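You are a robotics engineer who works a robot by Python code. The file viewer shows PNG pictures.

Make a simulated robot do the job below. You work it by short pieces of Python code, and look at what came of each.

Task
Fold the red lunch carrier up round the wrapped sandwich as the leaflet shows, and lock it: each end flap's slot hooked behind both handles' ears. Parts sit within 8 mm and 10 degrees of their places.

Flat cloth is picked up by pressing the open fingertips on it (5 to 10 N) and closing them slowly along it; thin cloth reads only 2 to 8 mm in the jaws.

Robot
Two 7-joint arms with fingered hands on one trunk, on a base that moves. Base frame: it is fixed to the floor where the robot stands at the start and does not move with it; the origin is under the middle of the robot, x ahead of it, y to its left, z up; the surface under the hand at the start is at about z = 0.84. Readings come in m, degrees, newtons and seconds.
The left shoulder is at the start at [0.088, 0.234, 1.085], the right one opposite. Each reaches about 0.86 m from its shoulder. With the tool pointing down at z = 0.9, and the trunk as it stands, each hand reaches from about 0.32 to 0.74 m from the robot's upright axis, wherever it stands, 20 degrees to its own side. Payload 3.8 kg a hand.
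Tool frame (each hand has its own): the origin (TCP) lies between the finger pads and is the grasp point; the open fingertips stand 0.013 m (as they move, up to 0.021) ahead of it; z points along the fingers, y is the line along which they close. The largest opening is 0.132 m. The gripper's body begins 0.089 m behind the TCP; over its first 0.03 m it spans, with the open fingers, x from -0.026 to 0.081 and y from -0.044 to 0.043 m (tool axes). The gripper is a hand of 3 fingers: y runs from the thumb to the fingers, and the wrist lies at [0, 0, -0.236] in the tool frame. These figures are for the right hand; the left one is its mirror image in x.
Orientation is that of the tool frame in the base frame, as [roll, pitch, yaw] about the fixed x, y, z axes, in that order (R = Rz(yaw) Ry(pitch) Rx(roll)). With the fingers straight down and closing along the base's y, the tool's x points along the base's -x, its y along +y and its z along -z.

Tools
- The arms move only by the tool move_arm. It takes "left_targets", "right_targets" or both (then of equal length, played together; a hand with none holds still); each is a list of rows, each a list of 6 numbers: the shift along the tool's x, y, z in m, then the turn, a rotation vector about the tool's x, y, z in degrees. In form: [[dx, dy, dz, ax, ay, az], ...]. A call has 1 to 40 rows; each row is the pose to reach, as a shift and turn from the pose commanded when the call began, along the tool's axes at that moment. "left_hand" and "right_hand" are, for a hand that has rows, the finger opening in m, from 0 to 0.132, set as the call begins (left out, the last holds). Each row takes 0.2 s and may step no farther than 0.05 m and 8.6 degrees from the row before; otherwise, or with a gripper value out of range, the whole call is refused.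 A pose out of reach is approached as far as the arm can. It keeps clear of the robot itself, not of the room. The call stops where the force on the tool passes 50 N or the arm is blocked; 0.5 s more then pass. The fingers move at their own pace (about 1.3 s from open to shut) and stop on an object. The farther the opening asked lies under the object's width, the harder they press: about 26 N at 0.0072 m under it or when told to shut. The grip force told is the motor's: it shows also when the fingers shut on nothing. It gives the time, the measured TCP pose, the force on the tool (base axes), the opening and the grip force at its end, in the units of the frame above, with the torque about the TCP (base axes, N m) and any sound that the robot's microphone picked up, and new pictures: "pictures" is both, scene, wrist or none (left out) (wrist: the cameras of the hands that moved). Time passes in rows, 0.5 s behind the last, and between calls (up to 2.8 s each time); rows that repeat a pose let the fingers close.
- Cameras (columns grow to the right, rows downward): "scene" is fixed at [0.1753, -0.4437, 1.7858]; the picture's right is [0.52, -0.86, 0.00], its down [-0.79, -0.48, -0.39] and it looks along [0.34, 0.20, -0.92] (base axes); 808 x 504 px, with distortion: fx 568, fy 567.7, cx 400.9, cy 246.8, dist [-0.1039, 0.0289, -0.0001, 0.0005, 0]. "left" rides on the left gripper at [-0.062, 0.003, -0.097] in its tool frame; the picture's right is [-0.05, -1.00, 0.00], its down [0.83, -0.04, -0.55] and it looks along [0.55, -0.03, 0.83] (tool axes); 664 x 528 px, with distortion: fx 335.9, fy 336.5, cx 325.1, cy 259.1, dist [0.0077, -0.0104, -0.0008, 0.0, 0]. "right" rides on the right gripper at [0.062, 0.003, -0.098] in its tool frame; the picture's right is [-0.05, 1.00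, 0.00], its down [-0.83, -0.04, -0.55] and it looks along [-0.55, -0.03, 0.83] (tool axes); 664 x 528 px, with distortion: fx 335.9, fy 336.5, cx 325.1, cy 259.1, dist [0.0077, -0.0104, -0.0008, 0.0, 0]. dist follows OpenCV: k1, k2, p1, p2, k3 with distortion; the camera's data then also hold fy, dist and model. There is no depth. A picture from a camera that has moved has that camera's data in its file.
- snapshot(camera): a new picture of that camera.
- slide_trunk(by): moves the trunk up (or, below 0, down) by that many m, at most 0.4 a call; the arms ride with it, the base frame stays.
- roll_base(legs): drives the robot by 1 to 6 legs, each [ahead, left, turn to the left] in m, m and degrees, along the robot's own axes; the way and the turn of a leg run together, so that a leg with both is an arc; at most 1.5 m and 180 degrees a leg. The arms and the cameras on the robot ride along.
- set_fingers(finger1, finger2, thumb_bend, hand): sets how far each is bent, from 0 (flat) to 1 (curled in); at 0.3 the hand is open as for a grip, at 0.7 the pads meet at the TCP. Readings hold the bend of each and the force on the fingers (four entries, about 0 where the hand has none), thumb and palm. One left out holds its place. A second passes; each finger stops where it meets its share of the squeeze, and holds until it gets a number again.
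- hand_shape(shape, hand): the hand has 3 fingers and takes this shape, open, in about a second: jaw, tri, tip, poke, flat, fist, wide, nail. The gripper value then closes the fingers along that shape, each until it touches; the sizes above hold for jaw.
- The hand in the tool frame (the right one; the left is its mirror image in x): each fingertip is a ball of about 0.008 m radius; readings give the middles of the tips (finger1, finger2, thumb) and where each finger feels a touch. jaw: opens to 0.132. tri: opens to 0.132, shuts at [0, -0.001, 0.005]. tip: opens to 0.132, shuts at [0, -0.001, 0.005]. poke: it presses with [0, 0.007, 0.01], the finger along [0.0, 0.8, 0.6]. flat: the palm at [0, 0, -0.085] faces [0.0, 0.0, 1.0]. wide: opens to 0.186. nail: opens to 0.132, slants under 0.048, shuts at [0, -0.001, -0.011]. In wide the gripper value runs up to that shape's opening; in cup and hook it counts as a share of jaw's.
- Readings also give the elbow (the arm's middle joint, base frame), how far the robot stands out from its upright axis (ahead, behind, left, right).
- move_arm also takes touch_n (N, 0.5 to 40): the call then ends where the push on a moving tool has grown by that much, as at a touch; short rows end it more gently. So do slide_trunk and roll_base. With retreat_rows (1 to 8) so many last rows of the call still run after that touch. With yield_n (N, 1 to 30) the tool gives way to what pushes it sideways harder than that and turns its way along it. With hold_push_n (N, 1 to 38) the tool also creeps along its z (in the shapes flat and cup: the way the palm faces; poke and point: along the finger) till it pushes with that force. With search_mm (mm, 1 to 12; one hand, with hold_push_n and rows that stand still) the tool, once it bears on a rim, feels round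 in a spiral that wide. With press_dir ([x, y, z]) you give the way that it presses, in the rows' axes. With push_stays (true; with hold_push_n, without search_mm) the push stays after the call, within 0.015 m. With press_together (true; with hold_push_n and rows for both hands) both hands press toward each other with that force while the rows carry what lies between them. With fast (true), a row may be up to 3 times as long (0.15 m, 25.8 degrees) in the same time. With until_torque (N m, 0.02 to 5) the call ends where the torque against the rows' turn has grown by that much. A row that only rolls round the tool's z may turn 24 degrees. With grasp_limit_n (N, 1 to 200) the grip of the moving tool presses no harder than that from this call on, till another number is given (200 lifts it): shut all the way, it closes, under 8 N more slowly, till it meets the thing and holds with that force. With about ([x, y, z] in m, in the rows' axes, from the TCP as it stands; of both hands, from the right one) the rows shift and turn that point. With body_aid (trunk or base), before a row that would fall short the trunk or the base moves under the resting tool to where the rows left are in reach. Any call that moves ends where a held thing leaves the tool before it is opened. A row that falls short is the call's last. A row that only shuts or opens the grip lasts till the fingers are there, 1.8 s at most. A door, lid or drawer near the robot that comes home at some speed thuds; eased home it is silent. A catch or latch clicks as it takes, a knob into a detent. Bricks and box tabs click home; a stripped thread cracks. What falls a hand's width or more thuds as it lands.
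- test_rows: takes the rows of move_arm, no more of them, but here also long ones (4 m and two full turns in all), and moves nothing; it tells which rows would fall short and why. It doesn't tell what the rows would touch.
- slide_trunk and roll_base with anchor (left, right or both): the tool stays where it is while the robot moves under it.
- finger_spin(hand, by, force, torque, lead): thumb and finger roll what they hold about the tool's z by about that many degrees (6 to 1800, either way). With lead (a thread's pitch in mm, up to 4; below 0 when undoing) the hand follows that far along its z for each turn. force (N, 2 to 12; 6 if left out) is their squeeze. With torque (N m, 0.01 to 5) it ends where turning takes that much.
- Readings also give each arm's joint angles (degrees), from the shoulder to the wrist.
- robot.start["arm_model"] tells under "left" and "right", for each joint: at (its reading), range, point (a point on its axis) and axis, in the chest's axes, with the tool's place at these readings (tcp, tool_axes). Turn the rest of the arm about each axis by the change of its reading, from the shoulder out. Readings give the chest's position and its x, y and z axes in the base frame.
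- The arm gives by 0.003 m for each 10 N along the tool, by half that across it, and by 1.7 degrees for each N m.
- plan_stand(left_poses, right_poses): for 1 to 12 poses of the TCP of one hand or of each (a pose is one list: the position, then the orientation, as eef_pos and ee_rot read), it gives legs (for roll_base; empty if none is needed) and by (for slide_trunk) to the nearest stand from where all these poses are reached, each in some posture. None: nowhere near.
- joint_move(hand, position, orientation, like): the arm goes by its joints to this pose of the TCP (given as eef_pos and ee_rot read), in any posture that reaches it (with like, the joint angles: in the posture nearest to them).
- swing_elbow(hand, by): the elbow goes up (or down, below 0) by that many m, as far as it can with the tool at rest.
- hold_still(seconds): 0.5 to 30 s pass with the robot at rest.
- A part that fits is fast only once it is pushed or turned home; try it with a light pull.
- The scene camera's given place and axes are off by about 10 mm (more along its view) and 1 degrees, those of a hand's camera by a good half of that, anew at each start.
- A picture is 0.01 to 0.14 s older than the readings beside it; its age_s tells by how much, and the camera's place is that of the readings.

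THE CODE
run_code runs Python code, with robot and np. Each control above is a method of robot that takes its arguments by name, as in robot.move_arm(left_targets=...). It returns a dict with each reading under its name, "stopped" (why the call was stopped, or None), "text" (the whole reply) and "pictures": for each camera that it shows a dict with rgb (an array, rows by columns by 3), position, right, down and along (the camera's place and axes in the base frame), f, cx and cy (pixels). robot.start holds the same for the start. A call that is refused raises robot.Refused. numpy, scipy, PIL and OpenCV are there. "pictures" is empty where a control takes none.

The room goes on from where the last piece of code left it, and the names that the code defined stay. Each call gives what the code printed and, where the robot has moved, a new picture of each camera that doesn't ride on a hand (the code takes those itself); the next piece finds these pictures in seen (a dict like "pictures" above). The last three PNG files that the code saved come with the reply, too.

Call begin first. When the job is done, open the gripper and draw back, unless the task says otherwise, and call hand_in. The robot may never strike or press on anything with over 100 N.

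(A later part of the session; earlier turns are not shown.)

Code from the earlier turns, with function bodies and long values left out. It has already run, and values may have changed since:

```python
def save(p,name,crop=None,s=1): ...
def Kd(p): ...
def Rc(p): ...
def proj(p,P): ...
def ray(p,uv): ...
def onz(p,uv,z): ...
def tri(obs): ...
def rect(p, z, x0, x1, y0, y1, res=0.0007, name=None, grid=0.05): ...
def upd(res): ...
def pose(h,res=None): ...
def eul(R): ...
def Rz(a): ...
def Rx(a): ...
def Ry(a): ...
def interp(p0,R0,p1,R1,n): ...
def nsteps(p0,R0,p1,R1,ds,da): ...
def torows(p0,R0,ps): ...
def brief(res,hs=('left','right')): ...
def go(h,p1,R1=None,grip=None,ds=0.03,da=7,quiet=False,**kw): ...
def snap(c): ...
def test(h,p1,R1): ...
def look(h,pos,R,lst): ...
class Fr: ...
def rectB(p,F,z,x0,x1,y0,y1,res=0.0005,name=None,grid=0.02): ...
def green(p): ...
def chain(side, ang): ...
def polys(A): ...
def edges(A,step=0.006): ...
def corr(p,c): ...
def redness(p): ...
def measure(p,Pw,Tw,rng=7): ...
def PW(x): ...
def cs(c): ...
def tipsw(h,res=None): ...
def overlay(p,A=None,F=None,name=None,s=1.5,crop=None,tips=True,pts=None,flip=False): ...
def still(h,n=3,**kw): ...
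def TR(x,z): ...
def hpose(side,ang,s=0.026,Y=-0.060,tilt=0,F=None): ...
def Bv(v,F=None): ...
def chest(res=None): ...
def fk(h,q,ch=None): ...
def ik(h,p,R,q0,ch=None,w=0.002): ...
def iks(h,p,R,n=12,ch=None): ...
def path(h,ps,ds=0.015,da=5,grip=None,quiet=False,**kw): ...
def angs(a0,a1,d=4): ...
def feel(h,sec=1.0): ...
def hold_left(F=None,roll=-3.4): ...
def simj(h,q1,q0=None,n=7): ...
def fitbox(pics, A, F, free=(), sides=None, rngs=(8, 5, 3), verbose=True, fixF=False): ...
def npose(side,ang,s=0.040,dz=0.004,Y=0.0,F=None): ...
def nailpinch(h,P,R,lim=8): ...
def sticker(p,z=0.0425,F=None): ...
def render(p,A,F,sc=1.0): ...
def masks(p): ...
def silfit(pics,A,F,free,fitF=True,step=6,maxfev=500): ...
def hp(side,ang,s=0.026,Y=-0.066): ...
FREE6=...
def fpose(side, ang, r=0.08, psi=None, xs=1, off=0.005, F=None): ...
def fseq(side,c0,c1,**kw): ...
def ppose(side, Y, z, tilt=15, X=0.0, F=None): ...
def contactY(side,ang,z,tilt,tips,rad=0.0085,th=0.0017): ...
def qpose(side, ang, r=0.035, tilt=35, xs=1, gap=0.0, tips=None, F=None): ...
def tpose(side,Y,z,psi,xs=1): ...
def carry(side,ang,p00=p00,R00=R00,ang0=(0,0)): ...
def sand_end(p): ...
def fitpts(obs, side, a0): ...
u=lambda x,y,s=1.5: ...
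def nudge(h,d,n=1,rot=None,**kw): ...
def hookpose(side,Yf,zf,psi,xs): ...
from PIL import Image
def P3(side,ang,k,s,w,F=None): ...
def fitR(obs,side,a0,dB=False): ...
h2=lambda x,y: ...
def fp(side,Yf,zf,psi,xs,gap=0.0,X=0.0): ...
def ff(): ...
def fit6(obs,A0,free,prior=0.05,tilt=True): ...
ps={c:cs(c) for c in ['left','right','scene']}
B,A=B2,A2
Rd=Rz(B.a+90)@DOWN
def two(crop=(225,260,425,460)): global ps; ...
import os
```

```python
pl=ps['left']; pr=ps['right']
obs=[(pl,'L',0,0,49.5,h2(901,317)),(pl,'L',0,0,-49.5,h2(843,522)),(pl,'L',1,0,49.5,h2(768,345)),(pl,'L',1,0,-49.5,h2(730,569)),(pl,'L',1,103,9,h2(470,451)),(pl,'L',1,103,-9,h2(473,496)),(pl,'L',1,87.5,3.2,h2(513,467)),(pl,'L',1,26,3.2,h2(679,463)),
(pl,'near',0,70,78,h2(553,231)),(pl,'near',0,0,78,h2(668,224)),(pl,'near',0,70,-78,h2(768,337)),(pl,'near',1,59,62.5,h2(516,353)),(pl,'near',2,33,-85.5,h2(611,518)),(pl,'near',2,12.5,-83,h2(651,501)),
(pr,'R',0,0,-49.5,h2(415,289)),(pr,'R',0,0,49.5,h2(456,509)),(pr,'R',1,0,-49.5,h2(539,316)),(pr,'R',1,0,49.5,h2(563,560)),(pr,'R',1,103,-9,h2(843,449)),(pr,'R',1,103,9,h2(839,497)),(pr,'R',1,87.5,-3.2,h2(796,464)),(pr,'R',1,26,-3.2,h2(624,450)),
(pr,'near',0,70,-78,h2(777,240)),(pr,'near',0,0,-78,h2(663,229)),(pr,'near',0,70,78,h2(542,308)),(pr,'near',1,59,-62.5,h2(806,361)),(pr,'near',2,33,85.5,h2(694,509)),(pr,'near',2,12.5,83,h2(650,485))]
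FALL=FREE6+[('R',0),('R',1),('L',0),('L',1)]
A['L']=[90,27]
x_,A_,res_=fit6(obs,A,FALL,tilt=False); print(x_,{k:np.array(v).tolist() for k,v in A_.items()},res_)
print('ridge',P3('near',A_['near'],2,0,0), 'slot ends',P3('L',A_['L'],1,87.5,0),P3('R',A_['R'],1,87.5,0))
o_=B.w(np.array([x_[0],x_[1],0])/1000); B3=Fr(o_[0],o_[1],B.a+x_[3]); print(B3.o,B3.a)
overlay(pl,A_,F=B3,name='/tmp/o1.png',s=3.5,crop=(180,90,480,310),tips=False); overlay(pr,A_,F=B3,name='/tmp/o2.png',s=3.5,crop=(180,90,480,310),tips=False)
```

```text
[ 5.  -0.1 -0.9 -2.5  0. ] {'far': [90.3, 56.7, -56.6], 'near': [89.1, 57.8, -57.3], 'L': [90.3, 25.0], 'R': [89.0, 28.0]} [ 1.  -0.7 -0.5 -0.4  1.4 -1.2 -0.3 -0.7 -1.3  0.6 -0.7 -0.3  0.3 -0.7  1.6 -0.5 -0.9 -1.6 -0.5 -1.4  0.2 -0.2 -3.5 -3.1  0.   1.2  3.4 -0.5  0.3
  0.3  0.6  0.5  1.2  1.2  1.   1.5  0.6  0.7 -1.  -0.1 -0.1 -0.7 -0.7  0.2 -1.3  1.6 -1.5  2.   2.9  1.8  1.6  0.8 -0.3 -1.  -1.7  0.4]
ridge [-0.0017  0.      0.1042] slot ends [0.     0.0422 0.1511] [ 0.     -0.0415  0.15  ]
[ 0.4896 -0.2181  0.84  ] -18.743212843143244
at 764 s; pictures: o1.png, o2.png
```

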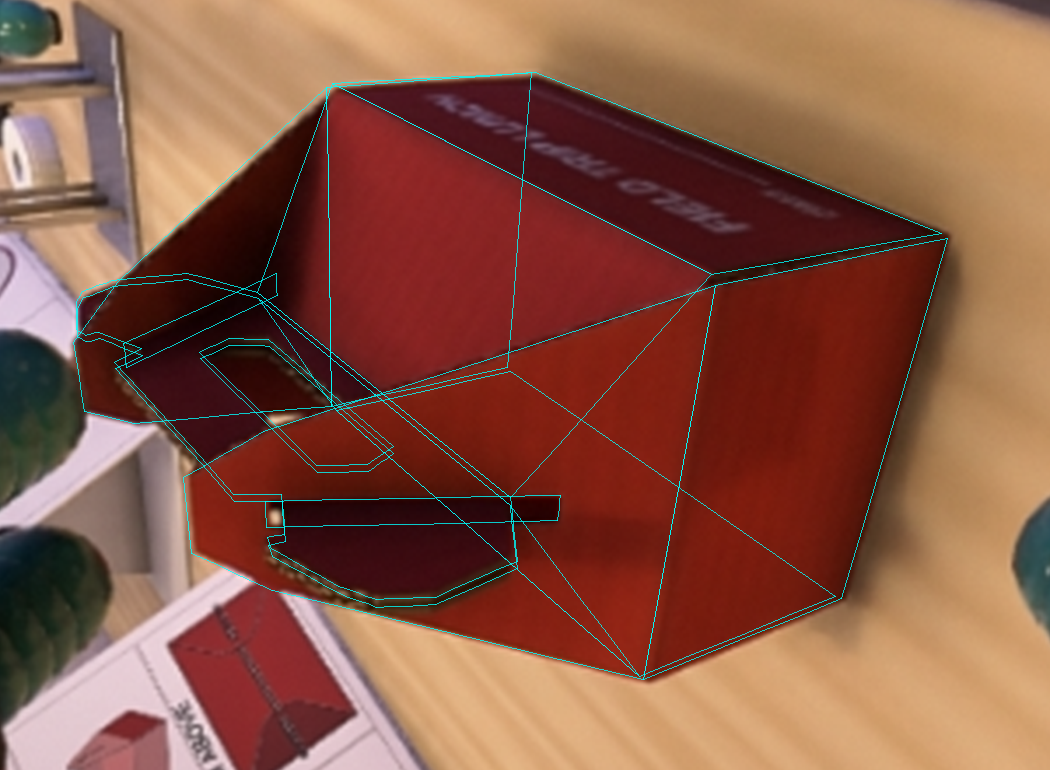

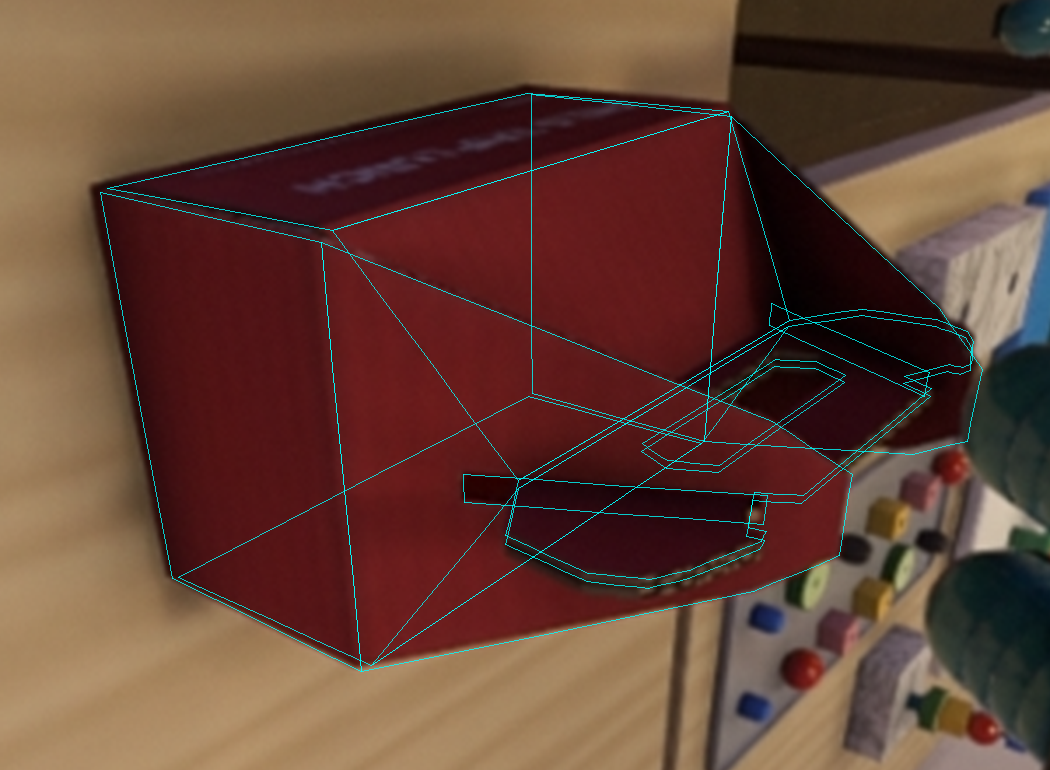

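```python
r=nudge('left',np.array([-0.02,0.05,0.12]),7)
r=nudge('right',np.array([-0.02,-0.05,0.13]),7)
r=robot.hold_still(seconds=5); upd(r) if callable(upd) else None
print([l_ for l_ in r['text'].split('\n') if 'sound' in l_.lower()])
ps={c:cs(c) for c in ['left','right','scene']}
s0=robot.start['pictures']['scene']['rgb']; s1=ps['scene']['rgb']
Image.fromarray(np.vstack([s0,s1])).resize((1212,1512),Image.LANCZOS).save('/tmp/f1.png')
overlay(ps['left'],A_,F=B3,name='/tmp/o1.png',s=2,tips=False)
Image.fromarray(ps['right']['rgb']).resize((1328,1056),Image.LANCZOS).save('/tmp/z2.png')
print(B3.l(pose('left')[0]),B3.l(pose('right')[0]))
```

```text
[]
[-0.0839  0.2053  0.2896] [-0.0636 -0.2111  0.3026]
at 772 s; pictures: scene, f1.png, o1.png, z2.png
```

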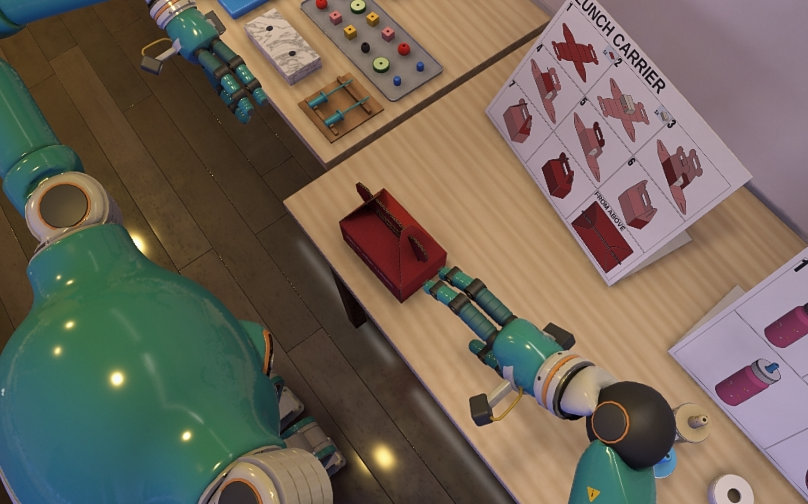

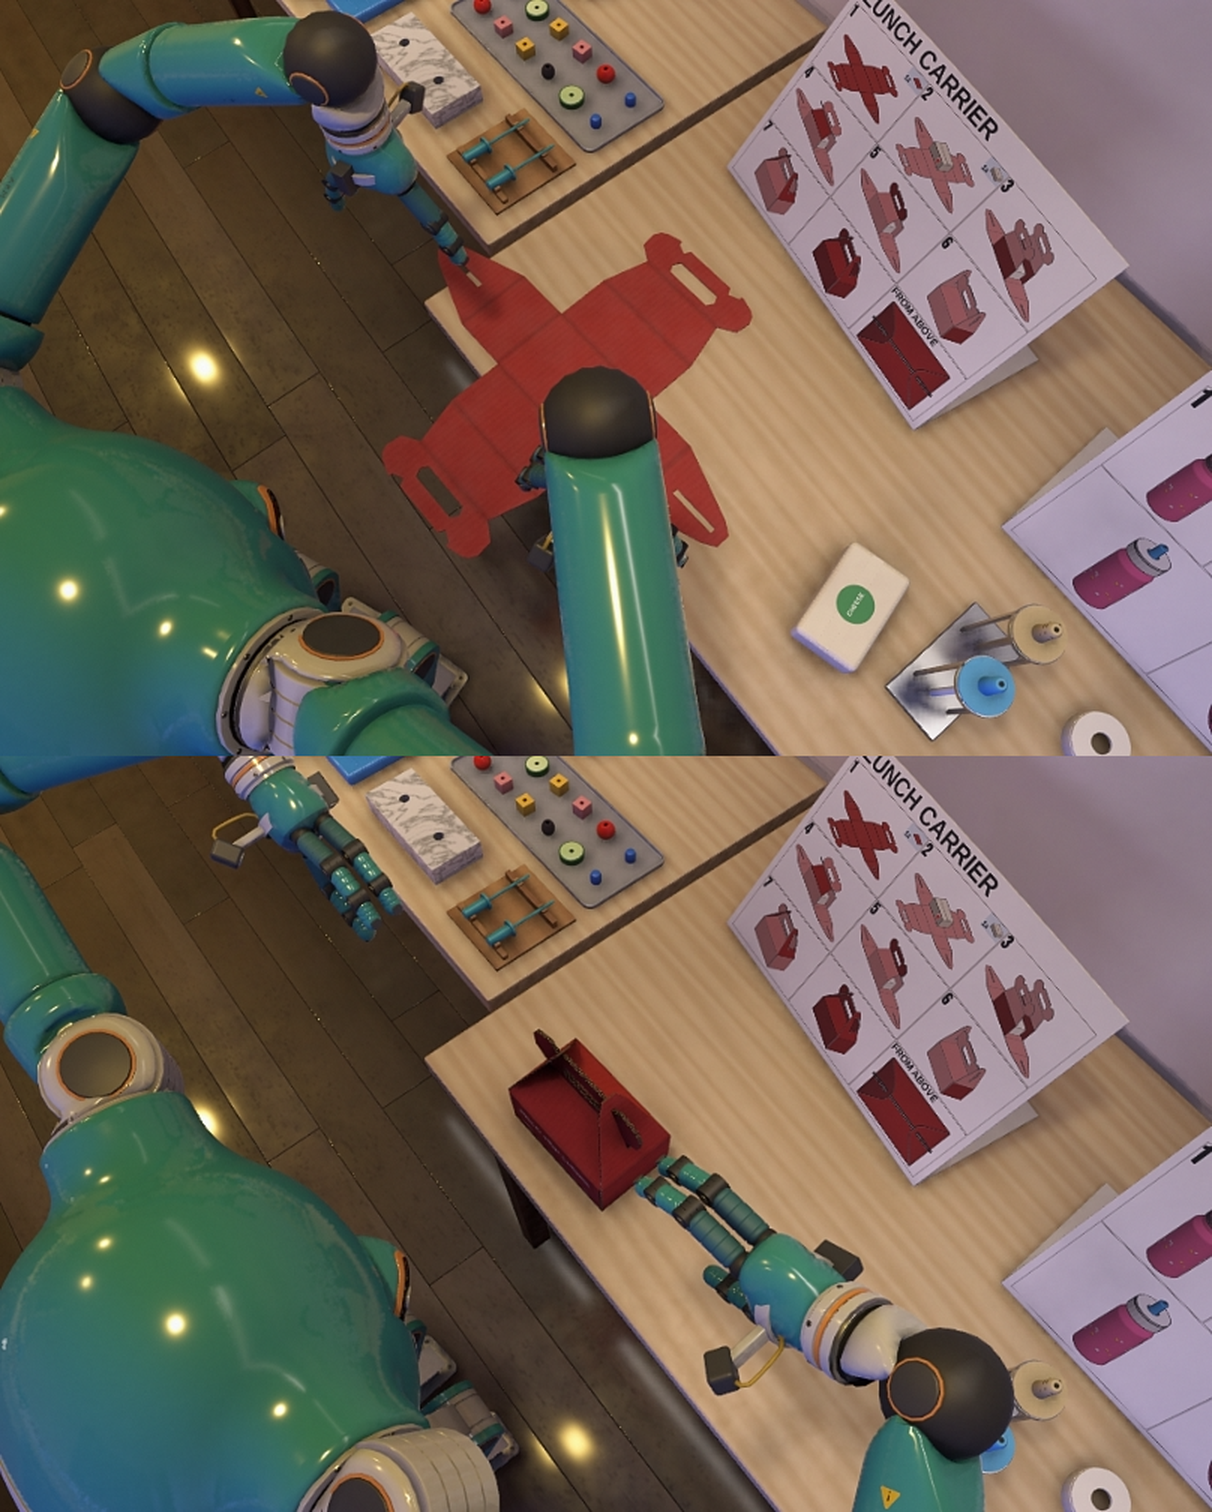

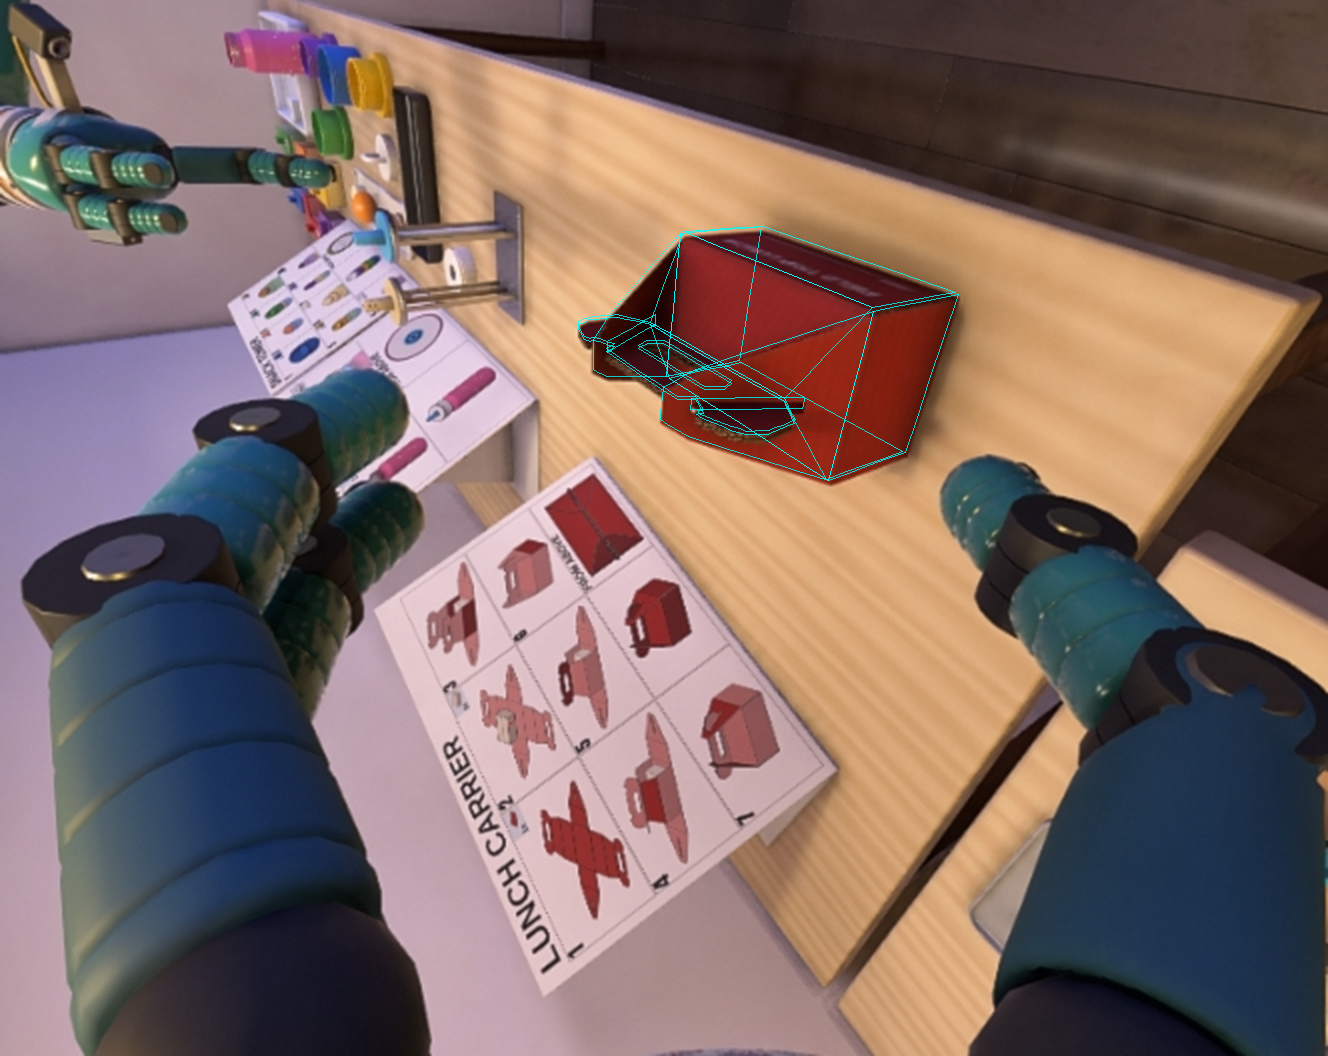

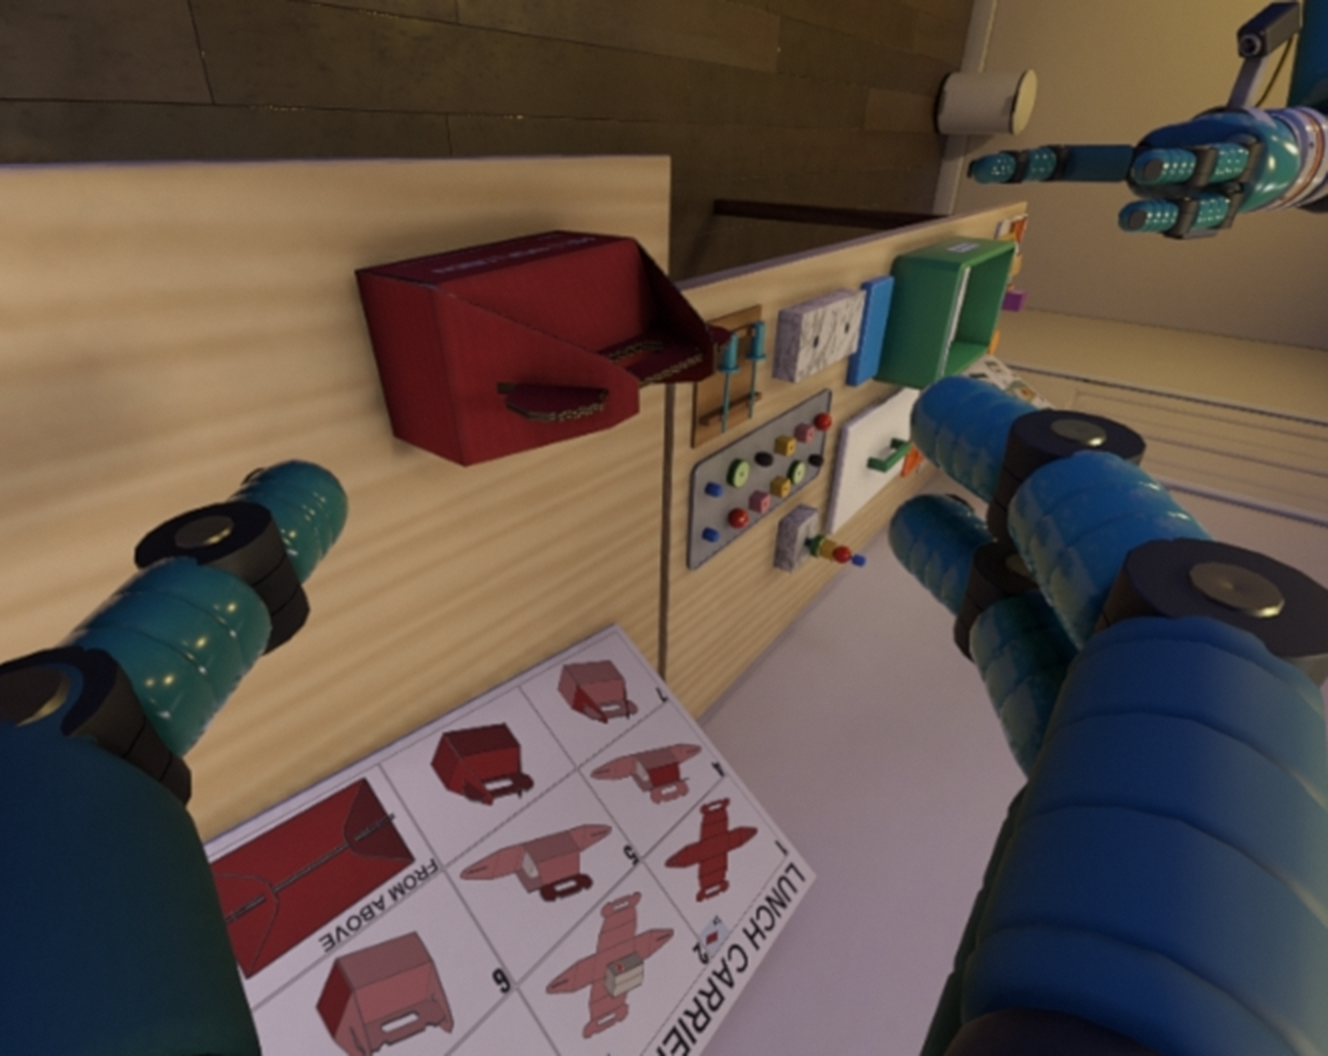

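Request:
hand_in()

```text
Handed in.
```

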